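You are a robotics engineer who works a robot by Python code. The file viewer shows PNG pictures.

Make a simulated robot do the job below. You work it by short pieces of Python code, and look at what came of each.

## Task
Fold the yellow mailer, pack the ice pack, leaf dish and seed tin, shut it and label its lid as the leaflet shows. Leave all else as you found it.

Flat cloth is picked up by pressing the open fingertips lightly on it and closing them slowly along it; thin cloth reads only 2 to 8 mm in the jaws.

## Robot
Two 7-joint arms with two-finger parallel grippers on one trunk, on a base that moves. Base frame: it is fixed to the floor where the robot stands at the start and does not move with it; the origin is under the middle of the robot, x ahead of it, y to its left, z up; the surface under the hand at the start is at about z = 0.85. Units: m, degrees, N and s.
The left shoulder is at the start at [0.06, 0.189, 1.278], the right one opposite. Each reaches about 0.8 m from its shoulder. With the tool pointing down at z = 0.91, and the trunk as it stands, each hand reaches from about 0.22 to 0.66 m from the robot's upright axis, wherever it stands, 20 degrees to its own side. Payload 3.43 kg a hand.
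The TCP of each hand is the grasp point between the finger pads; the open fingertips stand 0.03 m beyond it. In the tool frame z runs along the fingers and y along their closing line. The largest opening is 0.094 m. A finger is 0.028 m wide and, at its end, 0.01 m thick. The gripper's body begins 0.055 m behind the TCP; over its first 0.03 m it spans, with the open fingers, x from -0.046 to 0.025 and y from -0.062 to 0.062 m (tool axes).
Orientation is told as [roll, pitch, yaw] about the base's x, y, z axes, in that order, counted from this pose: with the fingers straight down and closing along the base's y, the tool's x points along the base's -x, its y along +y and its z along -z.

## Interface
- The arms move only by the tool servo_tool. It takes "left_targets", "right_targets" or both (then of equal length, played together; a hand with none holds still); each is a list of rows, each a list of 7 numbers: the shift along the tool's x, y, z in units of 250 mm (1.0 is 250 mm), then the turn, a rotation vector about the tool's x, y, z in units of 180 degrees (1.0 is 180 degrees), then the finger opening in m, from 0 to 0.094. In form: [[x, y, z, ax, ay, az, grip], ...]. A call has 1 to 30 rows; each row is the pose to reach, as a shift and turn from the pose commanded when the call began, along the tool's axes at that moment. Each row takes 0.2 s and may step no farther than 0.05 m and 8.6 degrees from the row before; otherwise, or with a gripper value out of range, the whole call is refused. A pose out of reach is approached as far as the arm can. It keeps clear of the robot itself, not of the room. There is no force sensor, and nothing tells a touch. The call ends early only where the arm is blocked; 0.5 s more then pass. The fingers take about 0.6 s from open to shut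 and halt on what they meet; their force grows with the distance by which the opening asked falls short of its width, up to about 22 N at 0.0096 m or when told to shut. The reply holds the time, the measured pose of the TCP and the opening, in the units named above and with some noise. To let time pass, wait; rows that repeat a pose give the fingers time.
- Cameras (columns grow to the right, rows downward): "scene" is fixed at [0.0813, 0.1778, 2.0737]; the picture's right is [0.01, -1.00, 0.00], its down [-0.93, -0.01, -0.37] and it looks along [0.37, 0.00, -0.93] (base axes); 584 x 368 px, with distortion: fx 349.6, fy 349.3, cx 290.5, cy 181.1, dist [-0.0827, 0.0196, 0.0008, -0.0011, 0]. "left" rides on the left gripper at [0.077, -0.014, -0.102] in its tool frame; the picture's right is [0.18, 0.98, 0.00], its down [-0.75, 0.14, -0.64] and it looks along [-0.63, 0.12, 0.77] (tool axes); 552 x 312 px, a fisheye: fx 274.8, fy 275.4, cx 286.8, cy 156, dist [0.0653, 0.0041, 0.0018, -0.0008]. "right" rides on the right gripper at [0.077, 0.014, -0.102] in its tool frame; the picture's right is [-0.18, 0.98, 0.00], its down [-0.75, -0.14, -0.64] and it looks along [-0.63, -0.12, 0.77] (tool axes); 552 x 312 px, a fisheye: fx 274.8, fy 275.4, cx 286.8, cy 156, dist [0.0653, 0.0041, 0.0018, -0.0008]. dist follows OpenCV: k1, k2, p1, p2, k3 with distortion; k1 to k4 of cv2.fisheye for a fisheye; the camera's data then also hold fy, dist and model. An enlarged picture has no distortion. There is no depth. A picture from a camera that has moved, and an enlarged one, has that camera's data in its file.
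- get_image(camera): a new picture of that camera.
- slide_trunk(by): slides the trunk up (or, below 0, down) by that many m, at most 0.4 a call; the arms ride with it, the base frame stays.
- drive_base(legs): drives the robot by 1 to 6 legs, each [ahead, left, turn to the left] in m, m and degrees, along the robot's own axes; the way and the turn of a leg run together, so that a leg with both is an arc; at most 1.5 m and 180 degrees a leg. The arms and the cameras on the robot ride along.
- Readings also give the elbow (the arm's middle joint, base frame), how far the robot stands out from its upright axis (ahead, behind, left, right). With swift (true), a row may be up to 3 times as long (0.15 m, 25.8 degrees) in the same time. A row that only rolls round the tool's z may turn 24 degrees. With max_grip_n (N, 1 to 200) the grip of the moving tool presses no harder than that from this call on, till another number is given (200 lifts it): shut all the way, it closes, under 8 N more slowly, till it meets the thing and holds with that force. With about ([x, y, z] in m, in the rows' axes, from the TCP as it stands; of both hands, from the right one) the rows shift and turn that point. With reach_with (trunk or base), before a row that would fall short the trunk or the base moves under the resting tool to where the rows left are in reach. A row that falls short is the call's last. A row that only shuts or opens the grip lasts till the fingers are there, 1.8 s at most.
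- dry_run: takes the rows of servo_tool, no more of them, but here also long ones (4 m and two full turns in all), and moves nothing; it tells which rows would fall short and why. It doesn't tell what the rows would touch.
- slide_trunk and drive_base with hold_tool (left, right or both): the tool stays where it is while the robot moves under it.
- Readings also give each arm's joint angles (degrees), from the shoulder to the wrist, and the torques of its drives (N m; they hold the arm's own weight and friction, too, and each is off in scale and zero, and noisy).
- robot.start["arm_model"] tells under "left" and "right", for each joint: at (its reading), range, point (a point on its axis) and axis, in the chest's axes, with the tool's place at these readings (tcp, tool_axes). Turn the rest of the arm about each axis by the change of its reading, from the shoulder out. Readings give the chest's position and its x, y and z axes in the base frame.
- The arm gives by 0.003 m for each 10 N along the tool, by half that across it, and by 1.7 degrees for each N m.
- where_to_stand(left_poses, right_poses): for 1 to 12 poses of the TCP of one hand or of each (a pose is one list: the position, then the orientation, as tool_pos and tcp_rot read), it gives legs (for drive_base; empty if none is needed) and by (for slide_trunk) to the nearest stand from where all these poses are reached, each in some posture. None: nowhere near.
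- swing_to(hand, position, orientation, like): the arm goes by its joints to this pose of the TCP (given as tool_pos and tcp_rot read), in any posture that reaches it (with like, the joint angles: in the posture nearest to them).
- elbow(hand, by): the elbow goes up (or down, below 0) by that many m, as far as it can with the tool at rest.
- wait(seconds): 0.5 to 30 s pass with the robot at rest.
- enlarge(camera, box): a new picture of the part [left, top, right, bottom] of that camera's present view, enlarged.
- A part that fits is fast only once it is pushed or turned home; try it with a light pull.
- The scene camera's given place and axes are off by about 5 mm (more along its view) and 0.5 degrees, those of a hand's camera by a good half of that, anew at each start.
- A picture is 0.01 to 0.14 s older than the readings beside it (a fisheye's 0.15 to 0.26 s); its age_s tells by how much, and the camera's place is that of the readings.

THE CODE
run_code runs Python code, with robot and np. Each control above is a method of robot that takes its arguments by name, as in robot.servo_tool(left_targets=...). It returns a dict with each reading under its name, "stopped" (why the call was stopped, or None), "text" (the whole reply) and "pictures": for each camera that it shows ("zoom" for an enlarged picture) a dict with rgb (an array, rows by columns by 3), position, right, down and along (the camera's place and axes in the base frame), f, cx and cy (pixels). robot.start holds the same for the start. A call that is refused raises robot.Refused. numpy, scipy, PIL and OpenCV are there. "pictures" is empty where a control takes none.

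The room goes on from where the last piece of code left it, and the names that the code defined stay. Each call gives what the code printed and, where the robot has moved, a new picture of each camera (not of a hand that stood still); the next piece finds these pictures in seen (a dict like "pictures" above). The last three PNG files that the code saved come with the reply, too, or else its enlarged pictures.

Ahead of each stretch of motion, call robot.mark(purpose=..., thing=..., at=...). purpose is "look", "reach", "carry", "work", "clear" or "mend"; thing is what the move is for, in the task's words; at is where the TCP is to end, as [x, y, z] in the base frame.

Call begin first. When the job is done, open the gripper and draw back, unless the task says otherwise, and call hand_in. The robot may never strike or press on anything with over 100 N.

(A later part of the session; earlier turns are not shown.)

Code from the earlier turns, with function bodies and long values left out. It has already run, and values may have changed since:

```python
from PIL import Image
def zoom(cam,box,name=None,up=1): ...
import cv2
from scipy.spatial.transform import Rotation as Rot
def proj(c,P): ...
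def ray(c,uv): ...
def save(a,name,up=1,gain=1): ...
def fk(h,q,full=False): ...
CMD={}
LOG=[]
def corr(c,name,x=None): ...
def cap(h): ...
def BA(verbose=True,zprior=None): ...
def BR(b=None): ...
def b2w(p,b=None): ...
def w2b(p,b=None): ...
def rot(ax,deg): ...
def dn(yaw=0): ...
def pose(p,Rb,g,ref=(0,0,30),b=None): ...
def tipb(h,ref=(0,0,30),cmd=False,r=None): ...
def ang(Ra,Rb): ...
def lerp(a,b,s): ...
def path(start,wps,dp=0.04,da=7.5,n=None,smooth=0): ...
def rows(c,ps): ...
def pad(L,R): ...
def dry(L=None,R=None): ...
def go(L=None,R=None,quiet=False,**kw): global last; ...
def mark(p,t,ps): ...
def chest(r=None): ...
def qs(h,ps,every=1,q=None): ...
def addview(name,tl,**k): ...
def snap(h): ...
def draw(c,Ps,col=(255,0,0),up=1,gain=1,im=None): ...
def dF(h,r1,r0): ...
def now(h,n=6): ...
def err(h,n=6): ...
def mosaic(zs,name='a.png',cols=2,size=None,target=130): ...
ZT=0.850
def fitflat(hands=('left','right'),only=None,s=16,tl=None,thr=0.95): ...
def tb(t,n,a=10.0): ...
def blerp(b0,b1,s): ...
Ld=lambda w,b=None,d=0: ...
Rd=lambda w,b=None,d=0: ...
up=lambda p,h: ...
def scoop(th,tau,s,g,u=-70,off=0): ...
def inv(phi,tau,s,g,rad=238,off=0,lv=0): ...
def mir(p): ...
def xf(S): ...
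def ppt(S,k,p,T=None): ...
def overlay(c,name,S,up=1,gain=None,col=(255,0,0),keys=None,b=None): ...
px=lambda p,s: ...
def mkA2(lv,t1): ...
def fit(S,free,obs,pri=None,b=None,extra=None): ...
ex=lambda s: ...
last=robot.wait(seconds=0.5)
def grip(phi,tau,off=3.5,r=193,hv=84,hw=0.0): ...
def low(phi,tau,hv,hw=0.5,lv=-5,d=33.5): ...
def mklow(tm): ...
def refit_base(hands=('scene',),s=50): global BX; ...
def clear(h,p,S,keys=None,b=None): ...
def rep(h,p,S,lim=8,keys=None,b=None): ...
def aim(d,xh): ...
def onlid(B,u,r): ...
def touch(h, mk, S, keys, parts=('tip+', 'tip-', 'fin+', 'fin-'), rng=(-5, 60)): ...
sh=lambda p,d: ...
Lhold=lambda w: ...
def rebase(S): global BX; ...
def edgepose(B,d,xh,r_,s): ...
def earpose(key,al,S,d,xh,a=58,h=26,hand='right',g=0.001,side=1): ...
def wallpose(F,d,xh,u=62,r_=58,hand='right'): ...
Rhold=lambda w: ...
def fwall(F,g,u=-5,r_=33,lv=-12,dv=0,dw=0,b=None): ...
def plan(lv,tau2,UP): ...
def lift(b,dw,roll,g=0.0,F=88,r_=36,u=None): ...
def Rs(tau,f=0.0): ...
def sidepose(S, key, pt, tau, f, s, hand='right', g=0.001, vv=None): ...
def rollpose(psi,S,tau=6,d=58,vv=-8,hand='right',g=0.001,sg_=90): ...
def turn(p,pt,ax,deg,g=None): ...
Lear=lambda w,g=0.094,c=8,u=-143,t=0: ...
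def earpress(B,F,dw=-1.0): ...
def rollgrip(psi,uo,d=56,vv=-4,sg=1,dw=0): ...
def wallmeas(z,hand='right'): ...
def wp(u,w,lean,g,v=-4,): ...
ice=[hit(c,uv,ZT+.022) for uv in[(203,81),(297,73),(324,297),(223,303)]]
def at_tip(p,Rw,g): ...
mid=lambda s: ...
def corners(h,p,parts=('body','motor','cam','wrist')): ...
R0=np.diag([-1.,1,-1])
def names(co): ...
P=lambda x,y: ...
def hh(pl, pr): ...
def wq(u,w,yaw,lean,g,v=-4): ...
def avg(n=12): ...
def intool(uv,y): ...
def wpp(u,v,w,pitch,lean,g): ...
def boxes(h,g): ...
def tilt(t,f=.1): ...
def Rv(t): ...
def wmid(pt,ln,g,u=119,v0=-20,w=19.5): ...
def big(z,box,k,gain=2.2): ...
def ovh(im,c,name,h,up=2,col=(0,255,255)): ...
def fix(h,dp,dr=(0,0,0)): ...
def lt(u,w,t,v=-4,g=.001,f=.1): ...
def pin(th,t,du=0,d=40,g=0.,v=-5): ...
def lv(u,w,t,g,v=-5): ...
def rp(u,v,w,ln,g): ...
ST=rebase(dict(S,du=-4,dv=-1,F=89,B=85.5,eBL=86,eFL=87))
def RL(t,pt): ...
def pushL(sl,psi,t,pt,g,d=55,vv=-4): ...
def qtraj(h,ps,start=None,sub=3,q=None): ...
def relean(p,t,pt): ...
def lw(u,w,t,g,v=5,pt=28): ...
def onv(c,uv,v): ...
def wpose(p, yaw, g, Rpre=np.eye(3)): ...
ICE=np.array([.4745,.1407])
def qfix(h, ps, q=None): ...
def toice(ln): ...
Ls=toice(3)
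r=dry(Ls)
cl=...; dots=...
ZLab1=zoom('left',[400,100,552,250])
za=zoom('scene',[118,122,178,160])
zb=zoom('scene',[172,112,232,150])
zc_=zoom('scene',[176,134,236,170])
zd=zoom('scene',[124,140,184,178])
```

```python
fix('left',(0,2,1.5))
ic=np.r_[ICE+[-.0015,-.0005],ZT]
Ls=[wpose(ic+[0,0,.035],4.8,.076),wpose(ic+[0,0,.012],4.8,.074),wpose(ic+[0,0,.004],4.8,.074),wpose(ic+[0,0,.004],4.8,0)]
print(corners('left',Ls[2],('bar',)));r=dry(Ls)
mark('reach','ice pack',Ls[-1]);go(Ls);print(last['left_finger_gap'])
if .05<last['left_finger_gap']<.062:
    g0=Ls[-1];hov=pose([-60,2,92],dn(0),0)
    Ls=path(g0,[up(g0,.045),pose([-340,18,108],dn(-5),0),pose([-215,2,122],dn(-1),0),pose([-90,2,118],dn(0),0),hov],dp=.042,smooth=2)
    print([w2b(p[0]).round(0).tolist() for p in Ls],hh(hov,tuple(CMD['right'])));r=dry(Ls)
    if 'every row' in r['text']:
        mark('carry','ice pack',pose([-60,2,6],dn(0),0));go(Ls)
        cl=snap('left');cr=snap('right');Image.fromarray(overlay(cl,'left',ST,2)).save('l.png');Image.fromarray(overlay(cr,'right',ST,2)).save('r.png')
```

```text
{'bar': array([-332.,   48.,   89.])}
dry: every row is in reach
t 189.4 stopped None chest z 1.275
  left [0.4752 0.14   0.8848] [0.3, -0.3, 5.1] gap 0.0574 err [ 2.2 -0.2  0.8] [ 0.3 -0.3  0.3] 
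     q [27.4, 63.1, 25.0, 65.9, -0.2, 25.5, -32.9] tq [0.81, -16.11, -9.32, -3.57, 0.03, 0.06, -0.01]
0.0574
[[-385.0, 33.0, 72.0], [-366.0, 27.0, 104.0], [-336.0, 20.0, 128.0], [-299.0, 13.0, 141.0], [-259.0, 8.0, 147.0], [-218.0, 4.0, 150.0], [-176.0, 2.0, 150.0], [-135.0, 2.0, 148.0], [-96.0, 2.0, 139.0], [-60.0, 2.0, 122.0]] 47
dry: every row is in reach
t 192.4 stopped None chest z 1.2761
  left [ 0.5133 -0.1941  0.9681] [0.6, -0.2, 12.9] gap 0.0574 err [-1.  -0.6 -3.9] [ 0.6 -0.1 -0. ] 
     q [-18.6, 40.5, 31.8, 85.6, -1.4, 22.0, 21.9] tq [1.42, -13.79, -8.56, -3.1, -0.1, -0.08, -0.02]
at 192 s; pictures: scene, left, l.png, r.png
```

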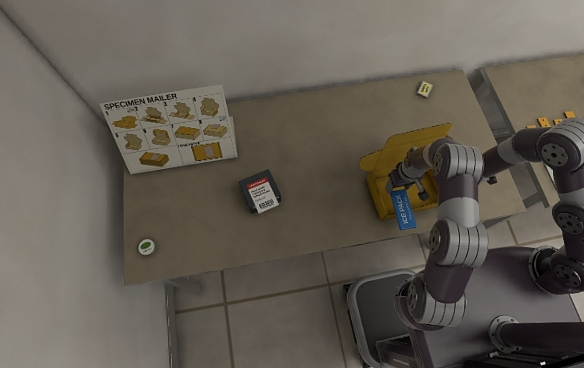

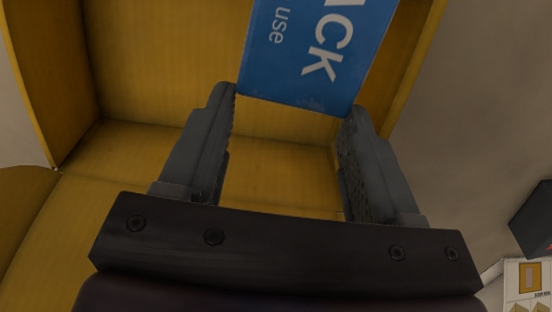

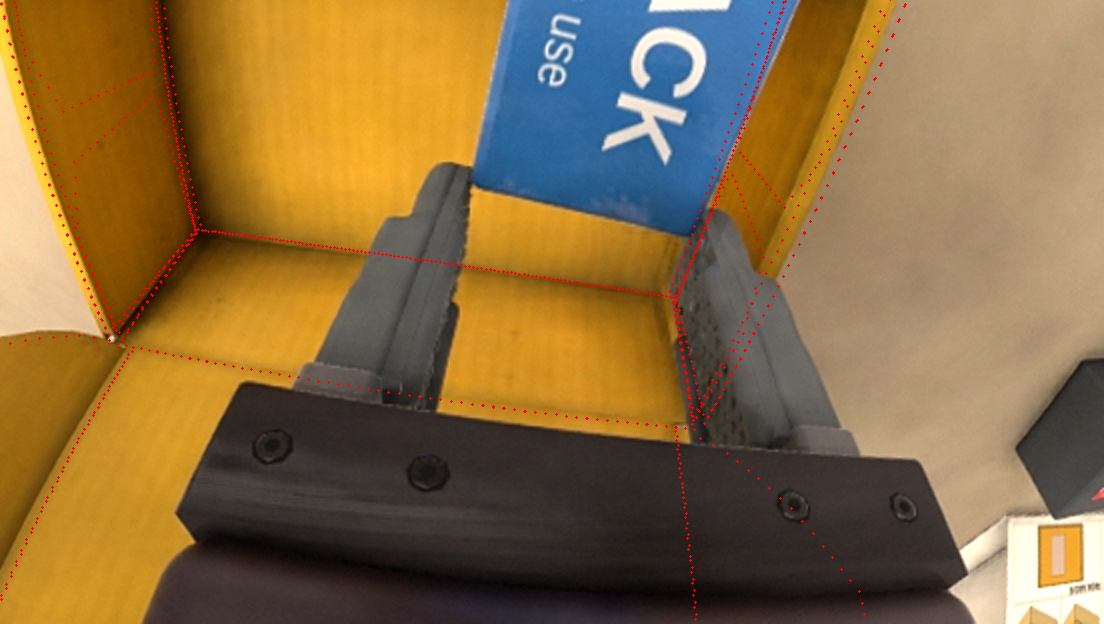

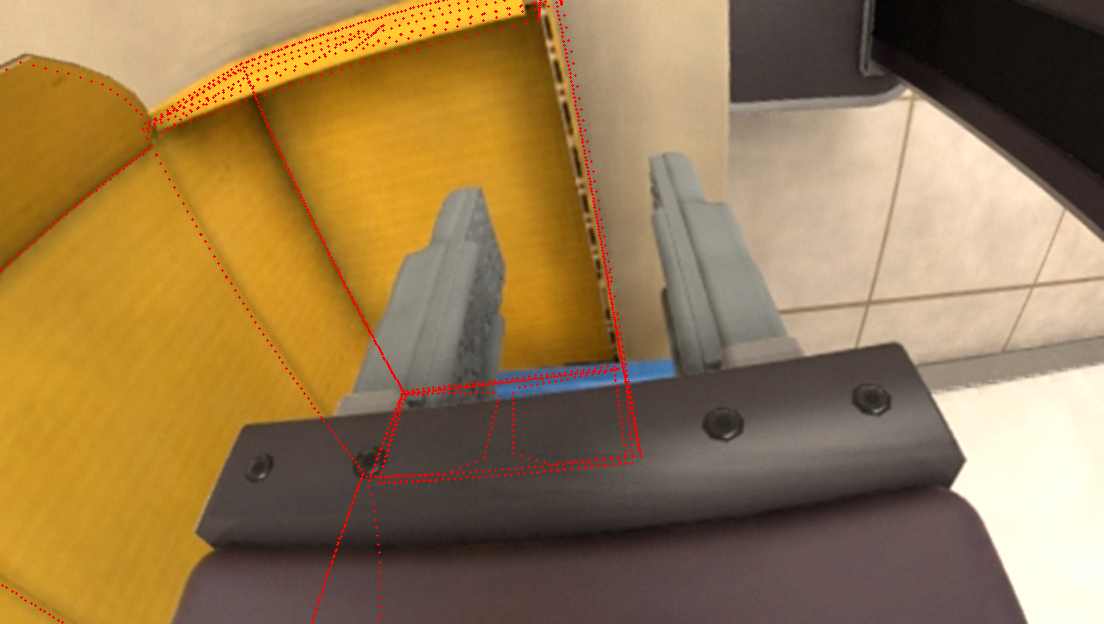

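```python
zs=zoom('scene',[375,165,435,235]);save(zs['rgb'],'s.png',2,1.6);z3=zoom('right',[235,150,355,215]);z4=zoom('left',[200,0,420,150]);mosaic([z3,z4],'a.png',target=120)
print(dF('left',last,LOG[-2]).round(1),tipb('left'))
```

```text
[-1.2  1.2 -5.5] [-59.9331   1.0236  88.1018]
at 192 s; pictures: s.png, a.png
```

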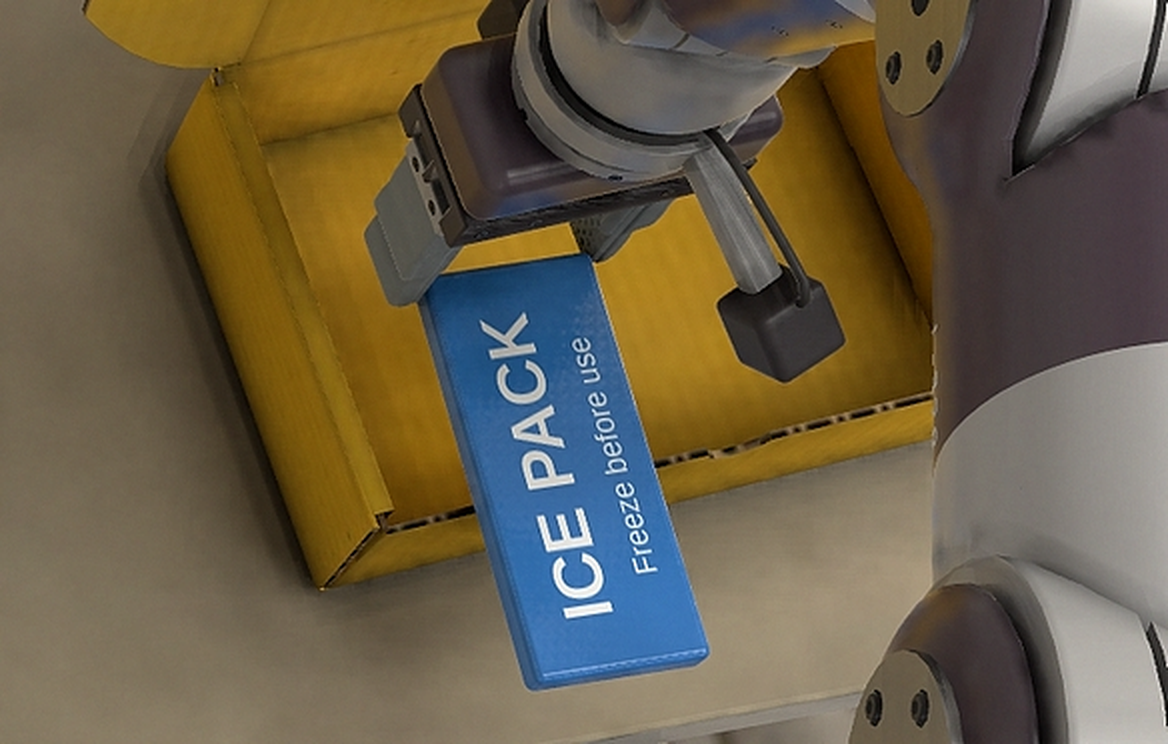

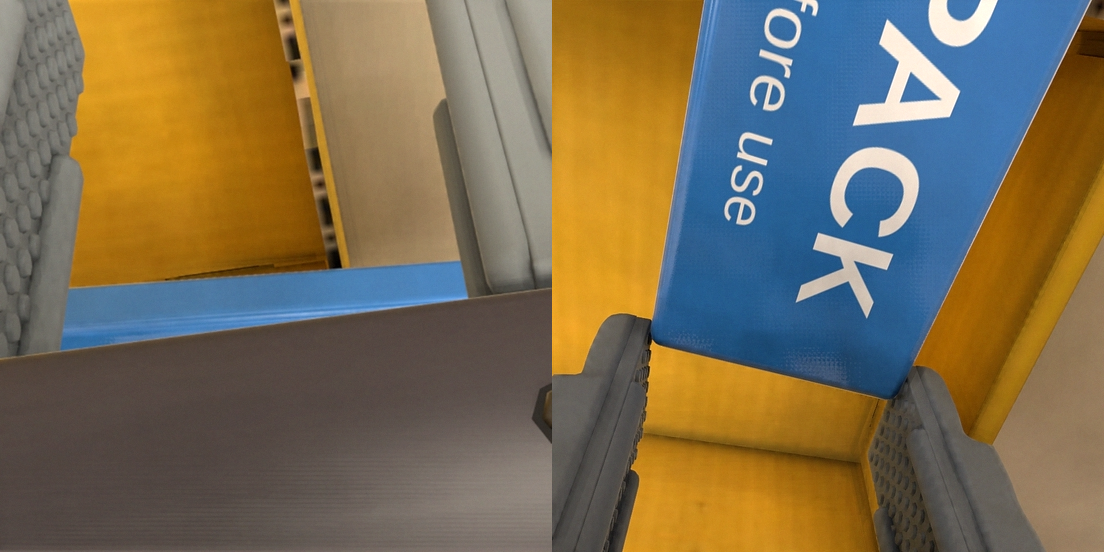

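```python
from scipy.optimize import least_squares
cS,cL,cR=corr(zs,'scene'),corr(z4,'left'),corr(z3,'right')
ob=[(cS,P(428,277),(-1,1,1)),(cS,P(588,252),(1,1,1)),(cS,P(709,650),(1,-1,1)),(cS,P(536,680),(-1,-1,1)),(cS,P(530,692),(-1,-1,0)),(cL,(652-552,343),(1,1,1)),(cL,(900-552,400),(-1,1,1))]
def icept(x,k): return x[:3]+rot('w',x[4])@rot('u',x[3])@np.array([k[0]*28.5,k[1]*x[5]/2,(k[2]-.5)*x[6]])
def f(x):
    o=[np.cross(b2w(icept(x,k))-ray(c,uv)[0],ray(c,uv)[1])*1000 for c,uv,k in ob];return np.r_[np.concatenate(o),(x[5]-136)/2,(x[6]-20)/2]
r=least_squares(f,[-60,-80,88,0,0,136,20]);x=r.x;print(x.round(1),np.linalg.norm(r.fun[:-2].reshape(-1,3),axis=1).round(1))
print([icept(x,k).round(0) for k in[(1,1,1),(1,1,0),(1,-1,0),(1,-1,1)]])
def onu(c,uv,u):
    o,d=ray(c,uv);o=w2b(o);d=d@BR();return (o+d*(u-o[0])/d[0]).round(1)
print([onu(cR,uv,x[0]+28.5) for uv in[(72,289),(340,270),(460,262),(72,316),(340,298),(460,287)]],ppt(ST,'F',(-60,-157)))
```

```text
[-61.3 -77.4  83.4   2.1  -3.5 135.9  17.5] [1.1 1.4 1.2 1.  2.2 0.7 0.5]
[array([-29., -12.,  95.]), array([-29., -11.,  77.]), array([ -37., -147.,   72.]), array([ -37., -147.,   90.])]
[array([-32.8, -27.7,  82.4]), array([-32.8, -84.8,  86.7]), array([ -32.8, -109.1,   88.7]), array([-32.8, -28.5,  90.2]), array([-32.8, -84.3,  94.4]), array([ -32.8, -108.1,   95.4])] [[-60.     -86.9629  76.7657]]
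at 192 s; pictures: none, as the robot has not moved
```

```python
fix('left',(0,0,-2.5))
Ls=[pose([-60,v,w],dn(0),0) for v,w in[(6,80),(13,60),(20,36),(25,19),(27,12)]]
r=dry(Ls)
if 'every row' in r['text']:
    mark('mend','ice pack',Ls[-1]);go(Ls)
    cl=snap('left');cr=snap('right');zs=zoom('scene',[375,165,435,235]);save(zs['rgb'],'s.png',2,1.6);Image.fromarray(overlay(cl,'left',ST,2)).save('l.png');Image.fromarray(overlay(cr,'right',ST,2)).save('r.png')
```

```text
dry: every row is in reach
t 193.9 stopped None chest z 1.2761
  left [ 0.5384 -0.1883  0.8915] [0.6, 0.1, 12.7] gap 0.0574 err [-0.2 -0.4 -0.5] [ 0.6  0.2 -0.2] 
     q [-17.3, 56.9, 29.8, 72.0, -1.4, 21.5, 20.6] tq [0.29, -14.3, -8.49, -3.06, 0.06, 0.0, -0.03]
at 194 s; pictures: scene, left, s.png, l.png, r.png
```

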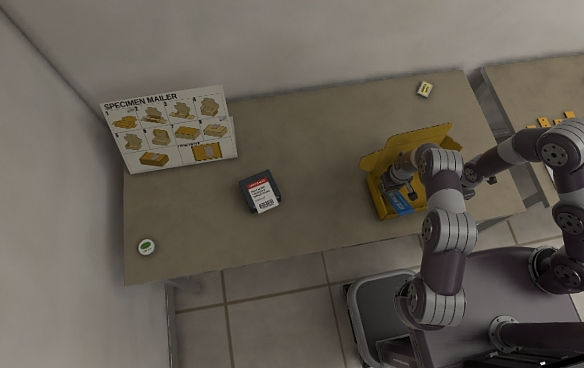

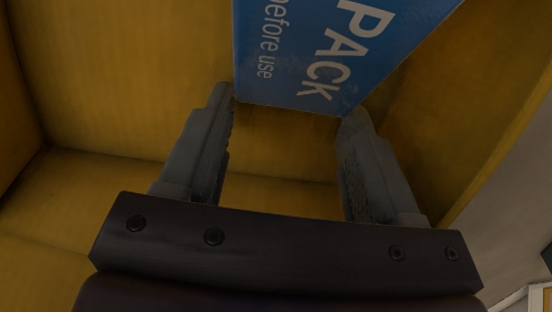

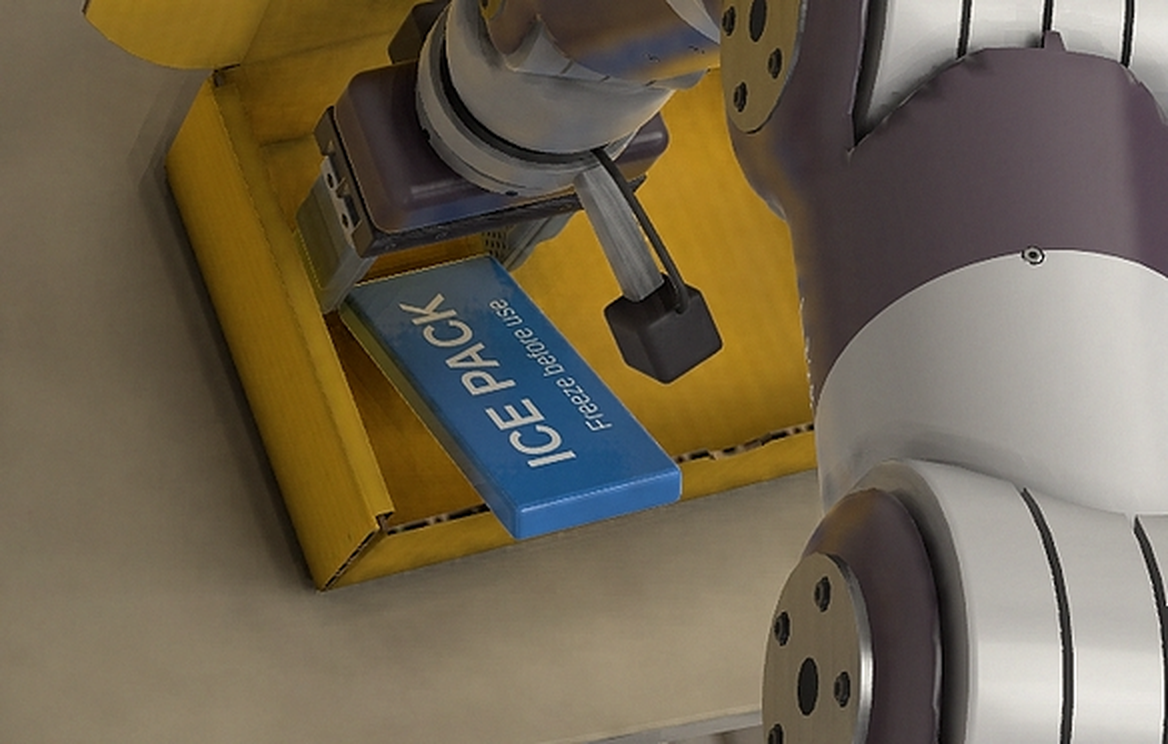

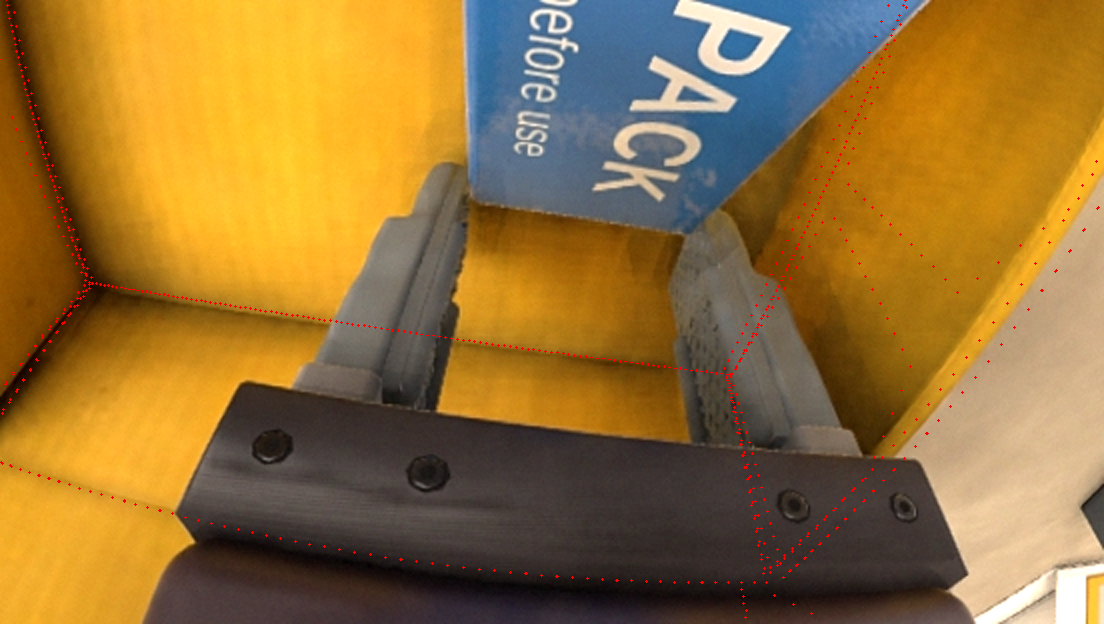

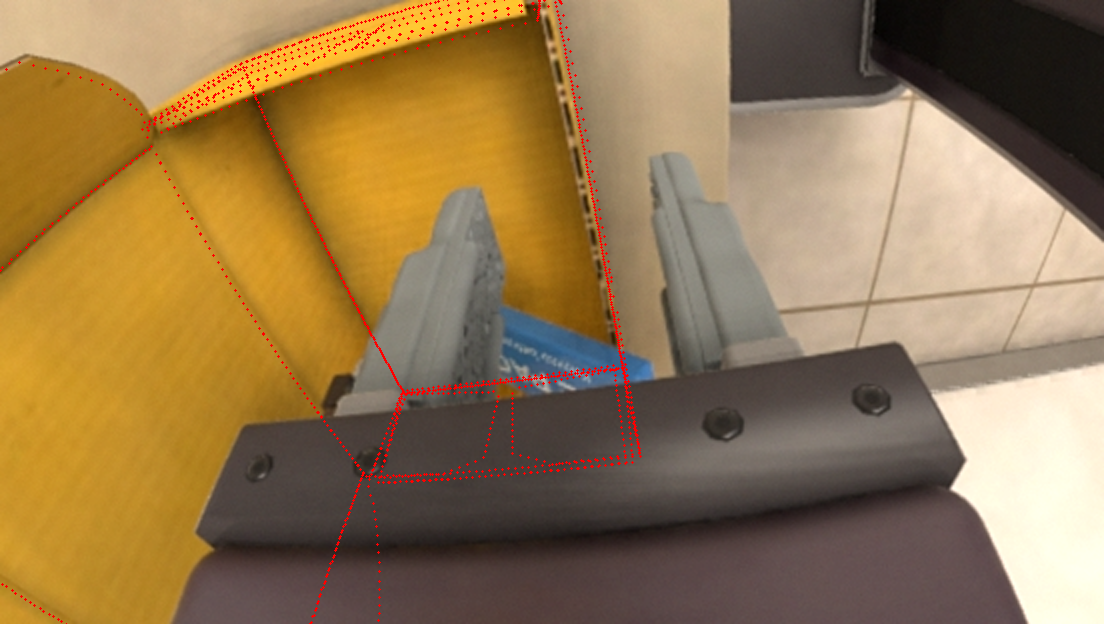

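```python
Ls=[pose([-60,27,12],dn(0),.069),pose([-60,12,19],dn(0),.069),pose([-60,-7,27],dn(0),.069)]
mark('mend','ice pack',Ls[-1]);go(Ls)
cl=snap('left');zs=zoom('scene',[375,165,435,235]);z3=zoom('right',[235,135,355,200])
x0=np.array([-61,-40,52,-39,0,136,19.]);E8=[(-1,1,1),(1,1,1),(1,-1,1),(-1,-1,1)]
def icew(x): return [b2w(icept(x,k)) for k in E8]
Image.fromarray(dots(overlay(zs,'scene',ST,2,keys=['F']),zs,'scene',icew(x0),col=(0,255,0))).save('s.png');Image.fromarray(dots(overlay(cl,'left',ST,2,keys=['base']),cl,'left',icew(x0),col=(0,255,0))).save('l.png')
```

```text
t 195.0 stopped None chest z 1.2757
  left [ 0.505  -0.1962  0.9081] [0.3, -0.5, 13.2] gap 0.0695 err [-0.5 -0.7  1.1] [ 0.4 -0.4  0.3] 
     q [-18.9, 49.4, 34.1, 80.3, -2.0, 15.8, 23.2] tq [1.36, -13.57, -8.16, -2.27, 0.01, 0.02, 0.02]
at 195 s; pictures: scene, left, s.png, l.png
```

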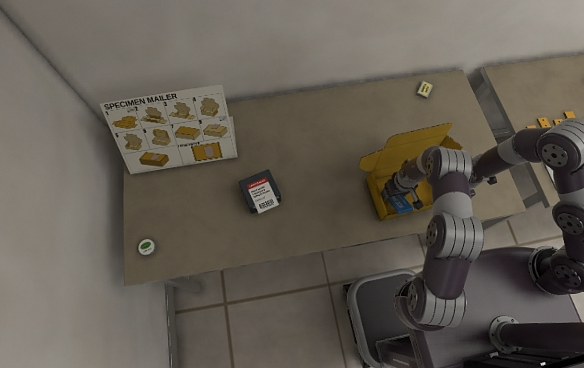

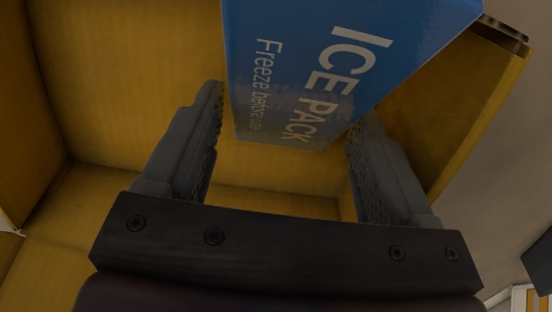

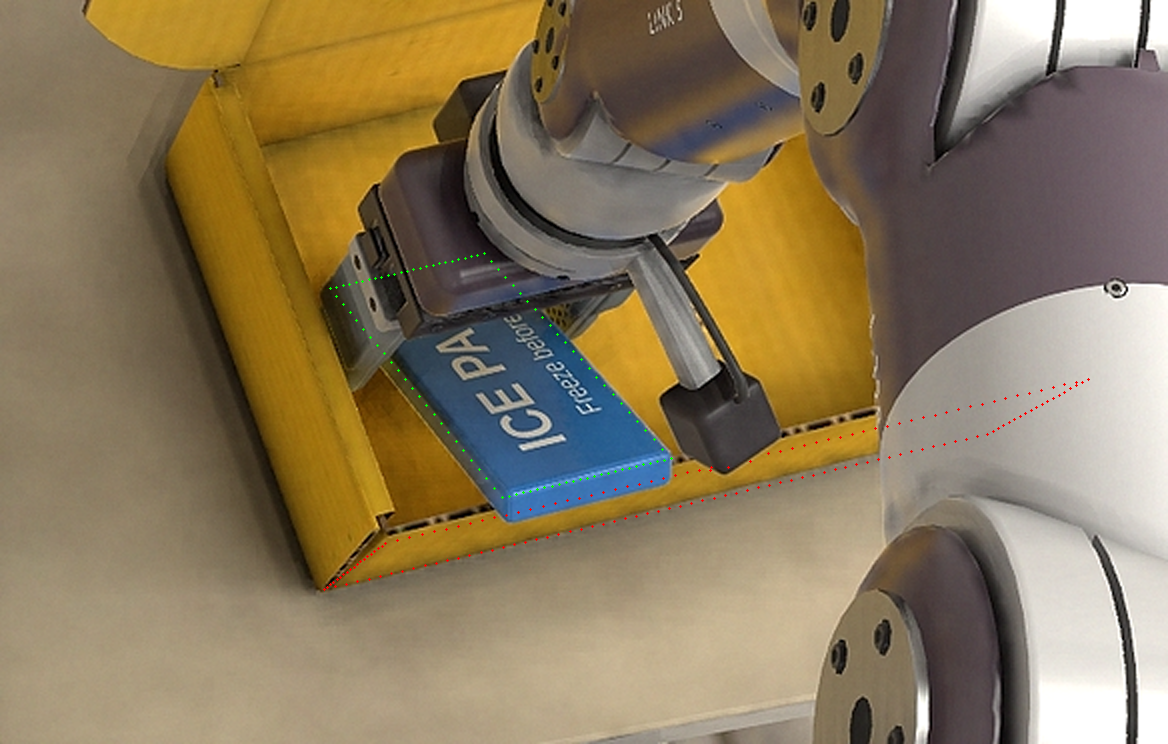

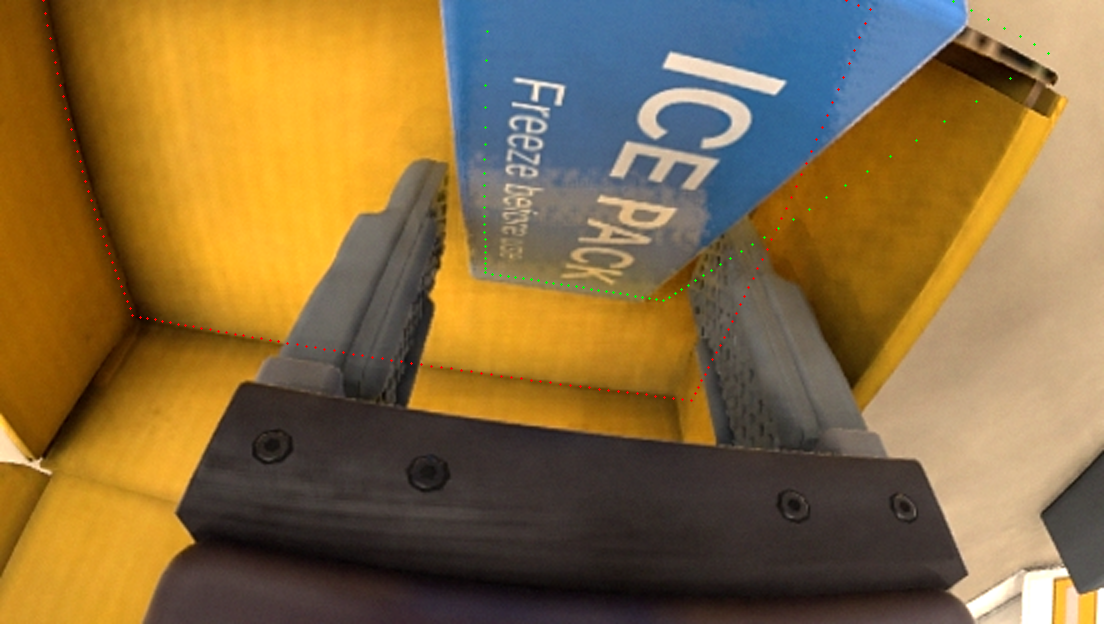

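```python
Ls=[pose([-58,-6,26],dn(0),.069),pose([-58,-6,26],dn(0),0)]
go(Ls,max_grip_n=14);print(last['left_finger_gap'])
if .054<last['left_finger_gap']<.064:
    Ls=[pose([-60,v,w],dn(0),0) for v,w in[(4,26),(13,24.5),(19,22),(23.5,18),(26.5,13.5),(31,10.5),(39,9.5)]]
    print(rep('left',(Ls[-1][0],Ls[-1][1],.068),ST,12));r=dry(Ls)
    mark('carry','ice pack',Ls[-1]);go(Ls)
    cl=snap('left');cr=snap('right');zs=zoom('scene',[375,165,435,235])
    x0=np.array([-60,2,11.5,0,0,136,19.])
    Image.fromarray(dots(overlay(zs,'scene',ST,2,keys=['F']),zs,'scene',icew(x0),col=(0,255,0))).save('s.png');Image.fromarray(dots(overlay(cl,'left',ST,2,keys=['base']),cl,'left',icew(x0),col=(0,255,0))).save('l.png');Image.fromarray(dots(overlay(cr,'right',ST,2,keys=['base']),cr,'right',icew(x0),col=(0,255,0))).save('r.png')
```

```text
t 195.9 stopped None chest z 1.2756
  left [ 0.5075 -0.1967  0.9046] [0.4, -0.3, 13.2] gap 0.0577 err [ 0.6  0.5 -1.4] [ 0.5 -0.2  0.3] 
     q [-19.2, 49.9, 33.9, 79.8, -1.7, 16.2, 23.3] tq [0.78, -13.88, -8.19, -2.3, -0.06, -0.17, -0.04]
0.0577
car+/IL:1 car+/sL:1 car+/eBL:4 motor/lid:5 fin+/IL:7 car+/SL:7 tip+/base:7 tip-/base:7 tip+/table:9 tip-/table:9 fin+/eBL:10
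dry: every row is in reach
t 197.7 stopped None chest z 1.2757
  left [ 0.5508 -0.1855  0.8912] [0.3, -0.5, 13.3] gap 0.0578 err [ 0.5 -0.3  1.7] [ 0.4 -0.4  0.4] 
     q [-16.9, 58.5, 28.7, 69.7, -0.9, 22.5, 20.2] tq [0.4, -14.35, -8.16, -2.77, -0.13, -0.29, 0.09]
at 198 s; pictures: scene, left, s.png, l.png, r.png
```

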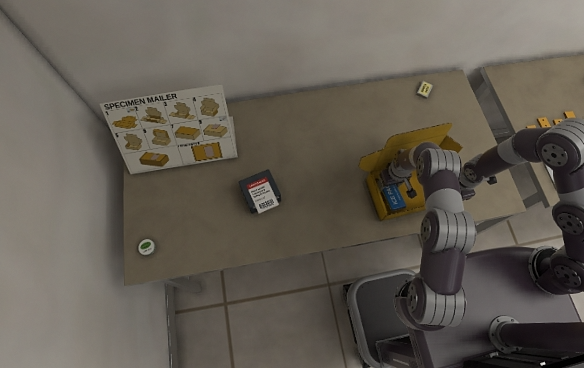

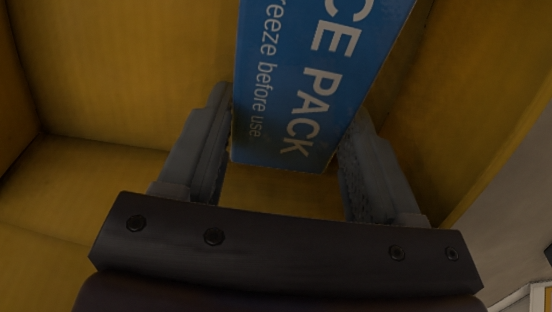

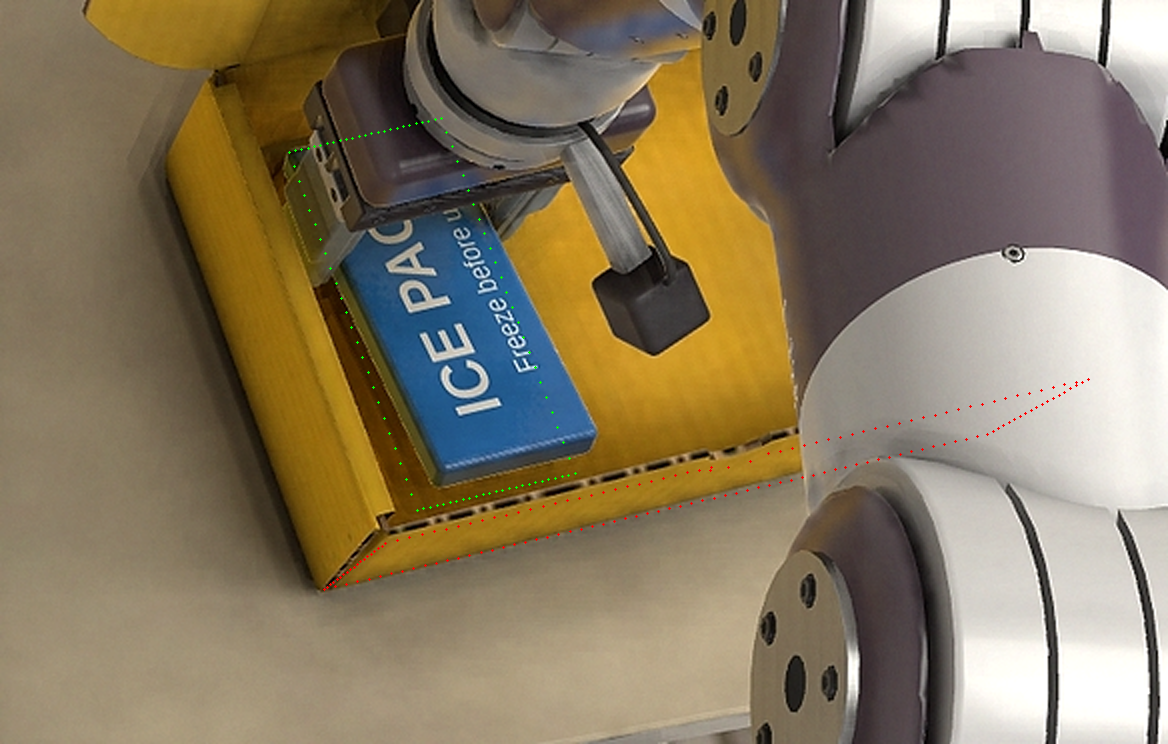

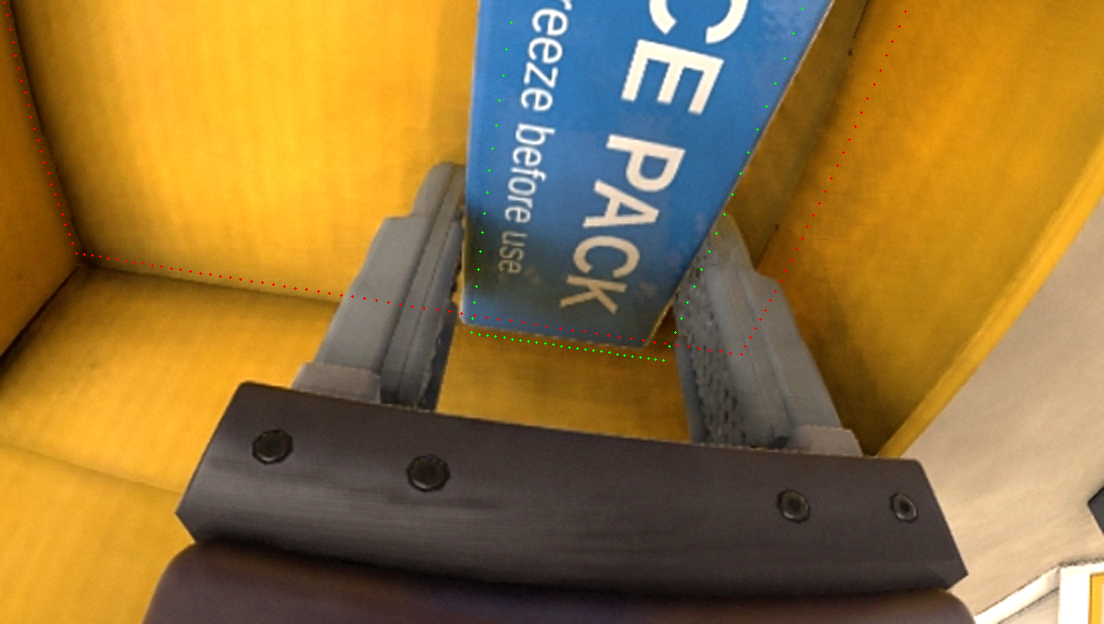

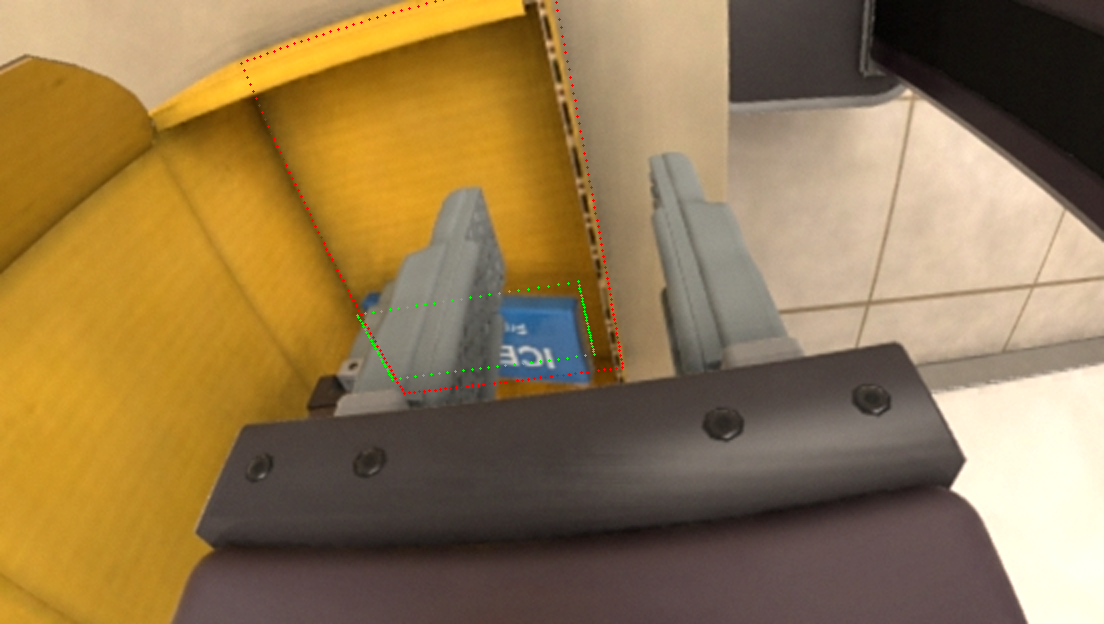

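```python
cS,cL,cR=corr(zs,'scene'),corr(cl,'left'),corr(cr,'right')
ob=[(cS,P(287,151),(-1,1,1)),(cS,P(596,430),(1,-1,1)),(cS,P(440,468),(-1,-1,1)),(cS,P(436,487),(-1,-1,0)),(cL,P(462,323),(1,1,1)),(cL,P(648,346),(-1,1,1)),(cR,P(590,382),(-1,-1,1)),(cR,P(574,311),(1,-1,1)),(cR,P(579,296),(1,-1,0))]
r=least_squares(f,[-60,2,25,-15,0,136,20]);x=r.x;print(x.round(1),np.linalg.norm(r.fun[:-2].reshape(-1,3),axis=1).round(1))
print([icept(x,k).round(0) for k in[(1,1,1),(1,1,0),(1,-1,0),(1,-1,1)]],tipb('left'))
```

```text
[-57.4   3.5  24.7 -14.5  -0.3 138.3  13.9] [1.1 2.5 1.3 2.4 0.9 0.7 2.8 2.3 1.7]
[array([-29.,  72.,  14.]), array([-29.,  69.,   1.]), array([-29., -65.,  35.]), array([-29., -62.,  49.])] [-59.7622  39.653   11.2016]
at 198 s; pictures: none, as the robot has not moved
```

```python
Ls=[pose([-59,42,5.5],RL(0,3),0),pose([-59,43.5,3.5],RL(0,6),0),pose([-59,43.5,3.5],RL(0,6),.068)]
mark('carry','ice pack',Ls[-1]);go(Ls,max_grip_n=200,quiet=True)
# where can the dish and the box be reached from?
def R2rpy(R): return Rot.from_matrix(R@R0.T).as_euler('xyz',degrees=True)
def pl(p): return [round(float(a),4) for a in np.r_[p[0],R2rpy(p[1])]]
DISH=np.array([.3238,.6818,ZT]);TIN=np.array([.9808,-.3932,ZT])
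cl=snap('left');zs=zoom('scene',[375,165,435,235]);x0=np.array([-58,6,11.5,0,0,137,19.])
Image.fromarray(dots(overlay(zs,'scene',ST,2,keys=['F']),zs,'scene',icew(x0),col=(0,255,0))).save('s.png')
for nm,Lp,Rp in[('dish',[wpose(DISH+[0,0,.003],40,0),wpose(DISH+[0,0,.1],40,0)],None),('dish+box',[wpose(DISH+[0,0,.003],60,0),wpose(DISH+[0,0,.1],60,0),pose([5,0,5],dn(-30),0),pose([5,0,110],dn(-30),0)],None),
   ('tin',None,[wpose(TIN+[0,0,.008],-30,0),wpose(TIN+[0,0,.1],-30,0)]),('tin30',None,[wpose(TIN+[0,0,.008],-30,0,Rot.from_euler('y',-30,degrees=True).as_matrix()),wpose(TIN+[0,0,.1],-30,0,Rot.from_euler('y',-30,degrees=True).as_matrix())])]:
    k={}
    if Lp:k['left_poses']=[pl(p) for p in Lp]
    if Rp:k['right_poses']=[pl(p) for p in Rp]
    print(nm,robot.where_to_stand(**k)['text'])
print(last['text'])
```

```text
dish legs: [[0.225, 0.375, 0.0]]
by: 0.0
dish+box legs: None
by: None
tin legs: [[0.3, 0.075, 0.0], [0.0, 0.0, 15.0]]
by: -0.1
tin30 legs: [[0.3, 0.0, 0.0]]
by: 0.0
t: 198.7
left_tool_pos: [0.5519, -0.1858, 0.8843]
left_tcp_rot: [0.1, -6.3, 13.2]
left_finger_gap: 0.0677
left_joint angles: [-17.7, 56.5, 32.2, 71.6, -9.6, 13.9, 29.4]
left_joint torques: [1.2, -13.26, -7.84, -2.14, -0.05, -0.04, -0.03]
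left_elbow: [0.4073, -0.1746, 1.3326]
right_tool_pos: [0.4634, -0.3425, 1.0167]
right_tcp_rot: [-0.2, 0.0, 103.1]
right_finger_gap: 0.0438
right_joint angles: [-21.1, 43.6, -0.2, 127.1, -0.7, 9.3, -70.6]
right_joint torques: [0.48, -13.05, -6.08, 0.14, -0.02, 0.02, -0.01]
right_elbow: [0.3919, -0.3829, 1.4829]
left joints allow a turn about the tool's z of: [200.0, -140.0]
trunk travel left (down, up): [-0.847, 0.143]
robot x, y, heading: [0.0918, -0.3347, 10.9]
stands out: [0.52, 0.23, 0.271, 0.274]
chest position: [0.0958, -0.3385, 1.2757]
chest axes: [[0.9824, 0.1867, -0.0017], [-0.1867, 0.9824, 0.0001], [0.0017, 0.0002, 1.0]]
at 199 s; pictures: scene, left, s.png
```

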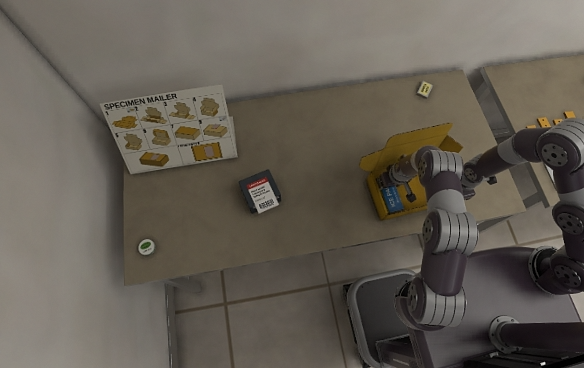

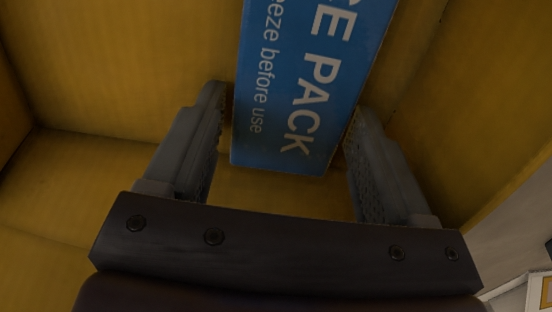

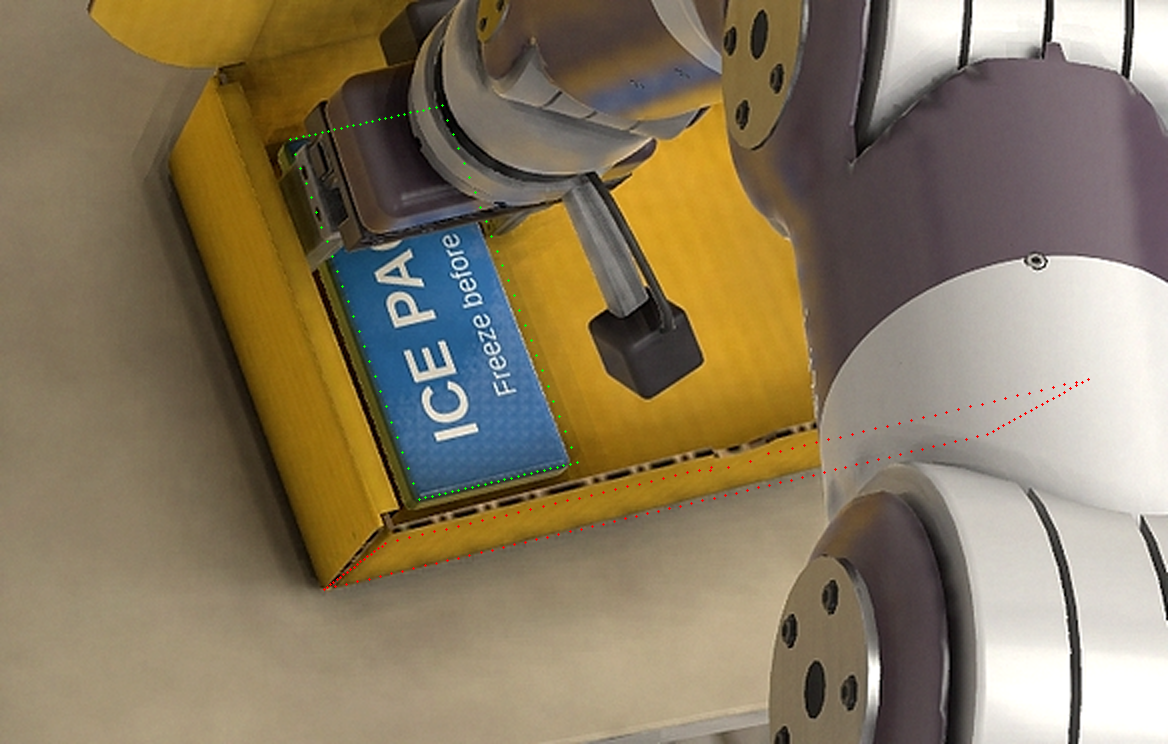

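```python
za=zoom('scene',[150,255,260,325]);zb=zoom('scene',[410,190,540,275]);zc_=zoom('scene',[330,235,584,368]);zd=zoom('scene',[455,50,584,215]);zr=zoom('right',[340,0,552,200])
mosaic([za,zb,zc_,zd],'a.png',target=130);save(zr['rgb'],'b.png',1.5,2)
print(robot.start['text'] if 'text' in robot.start else '')
```

```text
t: 0.0
left_tool_pos: [0.3921, 0.3868, 1.0463]
left_tcp_rot: [0.0, 0.1, 0.0]
left_finger_gap: 0.094
left_joint angles: [30.9, 33.3, 19.2, 101.2, 0.0, 26.3, -31.0]
left_joint torques: [0.27, -12.61, -8.51, -3.34, -0.06, -0.02, -0.02]
left_elbow: [0.259, 0.3093, 1.4808]
right_tool_pos: [0.4012, -0.3002, 1.046]
right_tcp_rot: [0.1, 0.1, -0.1]
right_finger_gap: 0.0941
right_joint angles: [18.2, 26.3, 27.2, 103.4, 0.0, 23.1, -18.2]
right_joint torques: [0.42, -12.42, -7.16, -0.61, -0.01, 0.03, 0.01]
right_elbow: [0.266, -0.2574, 1.4861]
trunk travel left (down, up): [-0.85, 0.14]
robot x, y, heading: [-0.0006, -0.0005, -0.2]
stands out: [0.451, 0.23, 0.449, 0.362]
chest position: [0.0025, -0.0003, 1.2769]
chest axes: [[1.0, 0.0, -0.0017], [0.0, 1.0, -0.0003], [0.0017, 0.0003, 1.0]]
at 199 s; pictures: a.png, b.png
```

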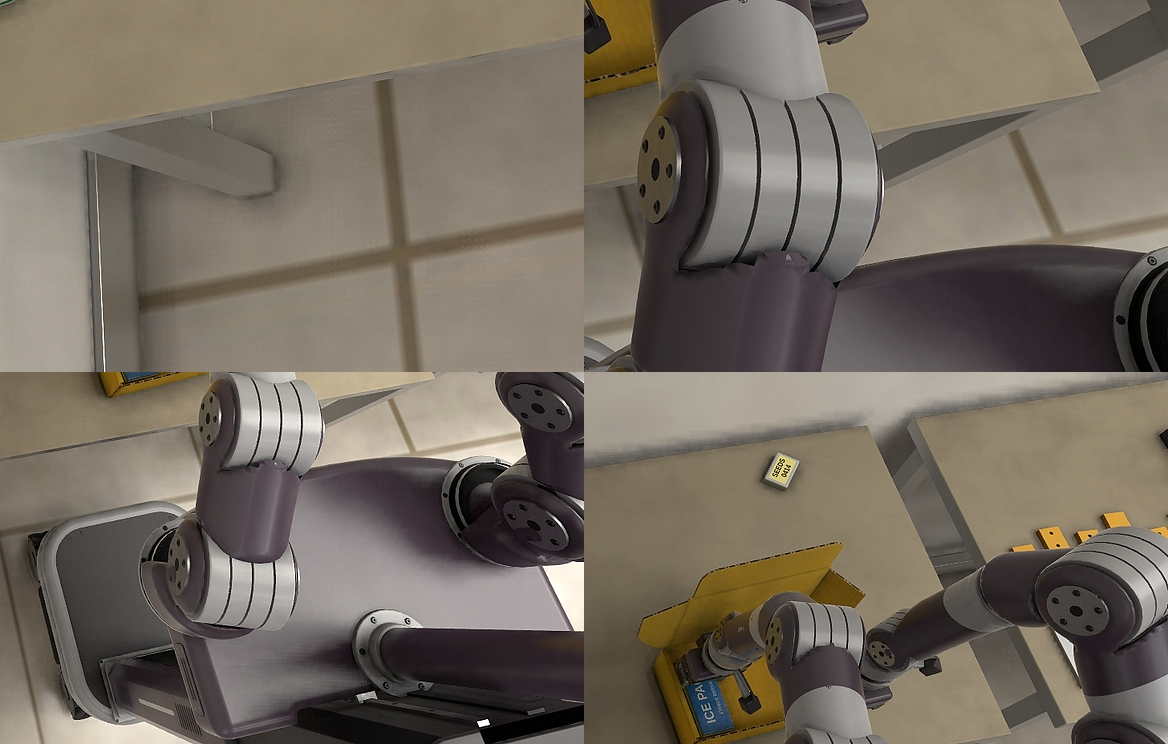

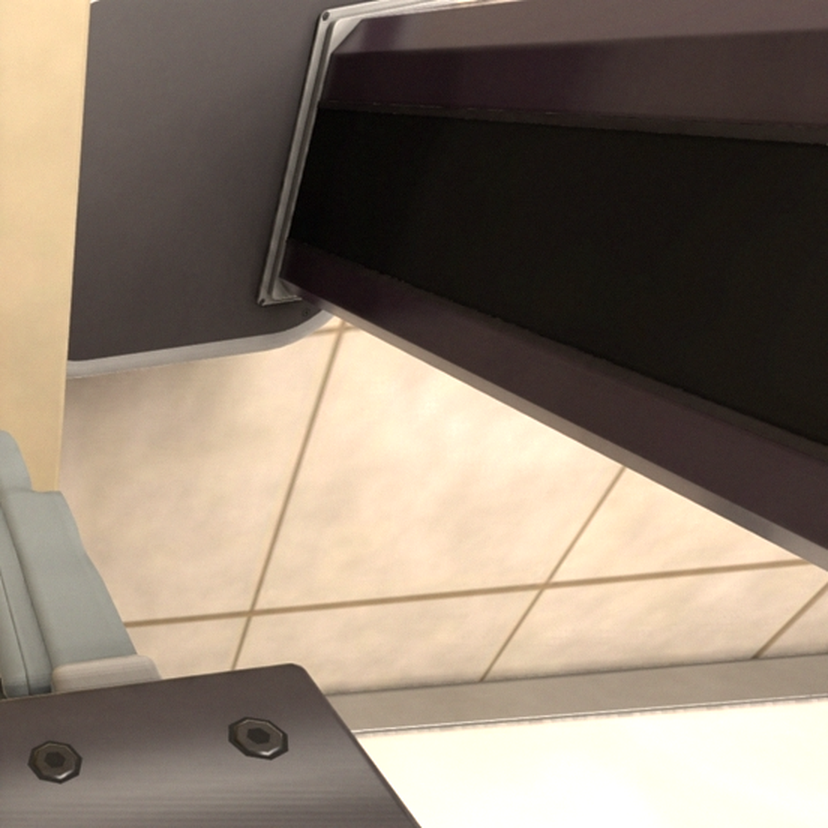

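```python
Ls=[pose([-58,41,22],RL(0,5),.068),pose([-59,28,62],RL(0,3),.068),pose([-66,5,98],RL(0,1),.070),pose([-90,-18,118],RL(0,0),.074)]
print([rep('left',p,ST,8) for p in Ls]);r=dry(Ls)
if 'every row' in r['text']:
    mark('clear','ice pack',Ls[-1]);go(Ls)
    mark('reach','leaf dish',wpose(DISH+[0,0,.003],40,0))
    r=robot.drive_base(legs=[[0.005,0.38,0]]);print(r['text']);old=last;last=r;LOG.append(r)
```

```text
['car+/IL:3 car+/sL:3 car+/eBL:7', '', '', '']
dry: every row is in reach
t 200.4 stopped None chest z 1.2757
  left [ 0.4905 -0.1672  0.9972] [0.6, -0.2, 13.1] gap 0.0735 err [ 2.4  1.5 -0.8] [ 0.6 -0.1  0.2] 
     q [-15.1, 32.1, 33.7, 93.2, -2.0, 20.9, 19.3] tq [0.98, -12.05, -8.65, -3.21, -0.08, 0.06, 0.05]
t: 203.2
left_tool_pos: [0.4242, 0.2092, 0.9972]
left_tcp_rot: [0.3, -0.1, 13.1]
left_finger_gap: 0.0735
left_joint angles: [-15.0, 32.2, 33.7, 93.1, -1.3, 20.9, 18.6]
left_joint torques: [0.97, -12.17, -8.15, -2.3, 0.03, -0.1, -0.03]
left_elbow: [0.291, 0.2155, 1.4409]
right_tool_pos: [0.3985, 0.0348, 1.0156]
right_tcp_rot: [-0.2, 0.1, 103.1]
right_finger_gap: 0.0438
right_joint angles: [-21.1, 43.6, -0.2, 127.1, -0.7, 9.3, -70.5]
right_joint torques: [0.77, -13.43, -5.89, 0.45, -0.12, -0.03, 0.02]
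right_elbow: [0.3254, -0.0079, 1.4817]
trunk travel left (down, up): [-0.848, 0.142]
robot x, y, heading: [0.0237, 0.038, 10.7]
stands out: [0.472, 0.23, 0.27, 0.273]
chest position: [0.0286, 0.0394, 1.2761]
chest axes: [[0.9826, 0.1859, -0.0019], [-0.1859, 0.9826, -0.0009], [0.0018, 0.0012, 1.0]]
at 203 s; pictures: scene, right, left
```

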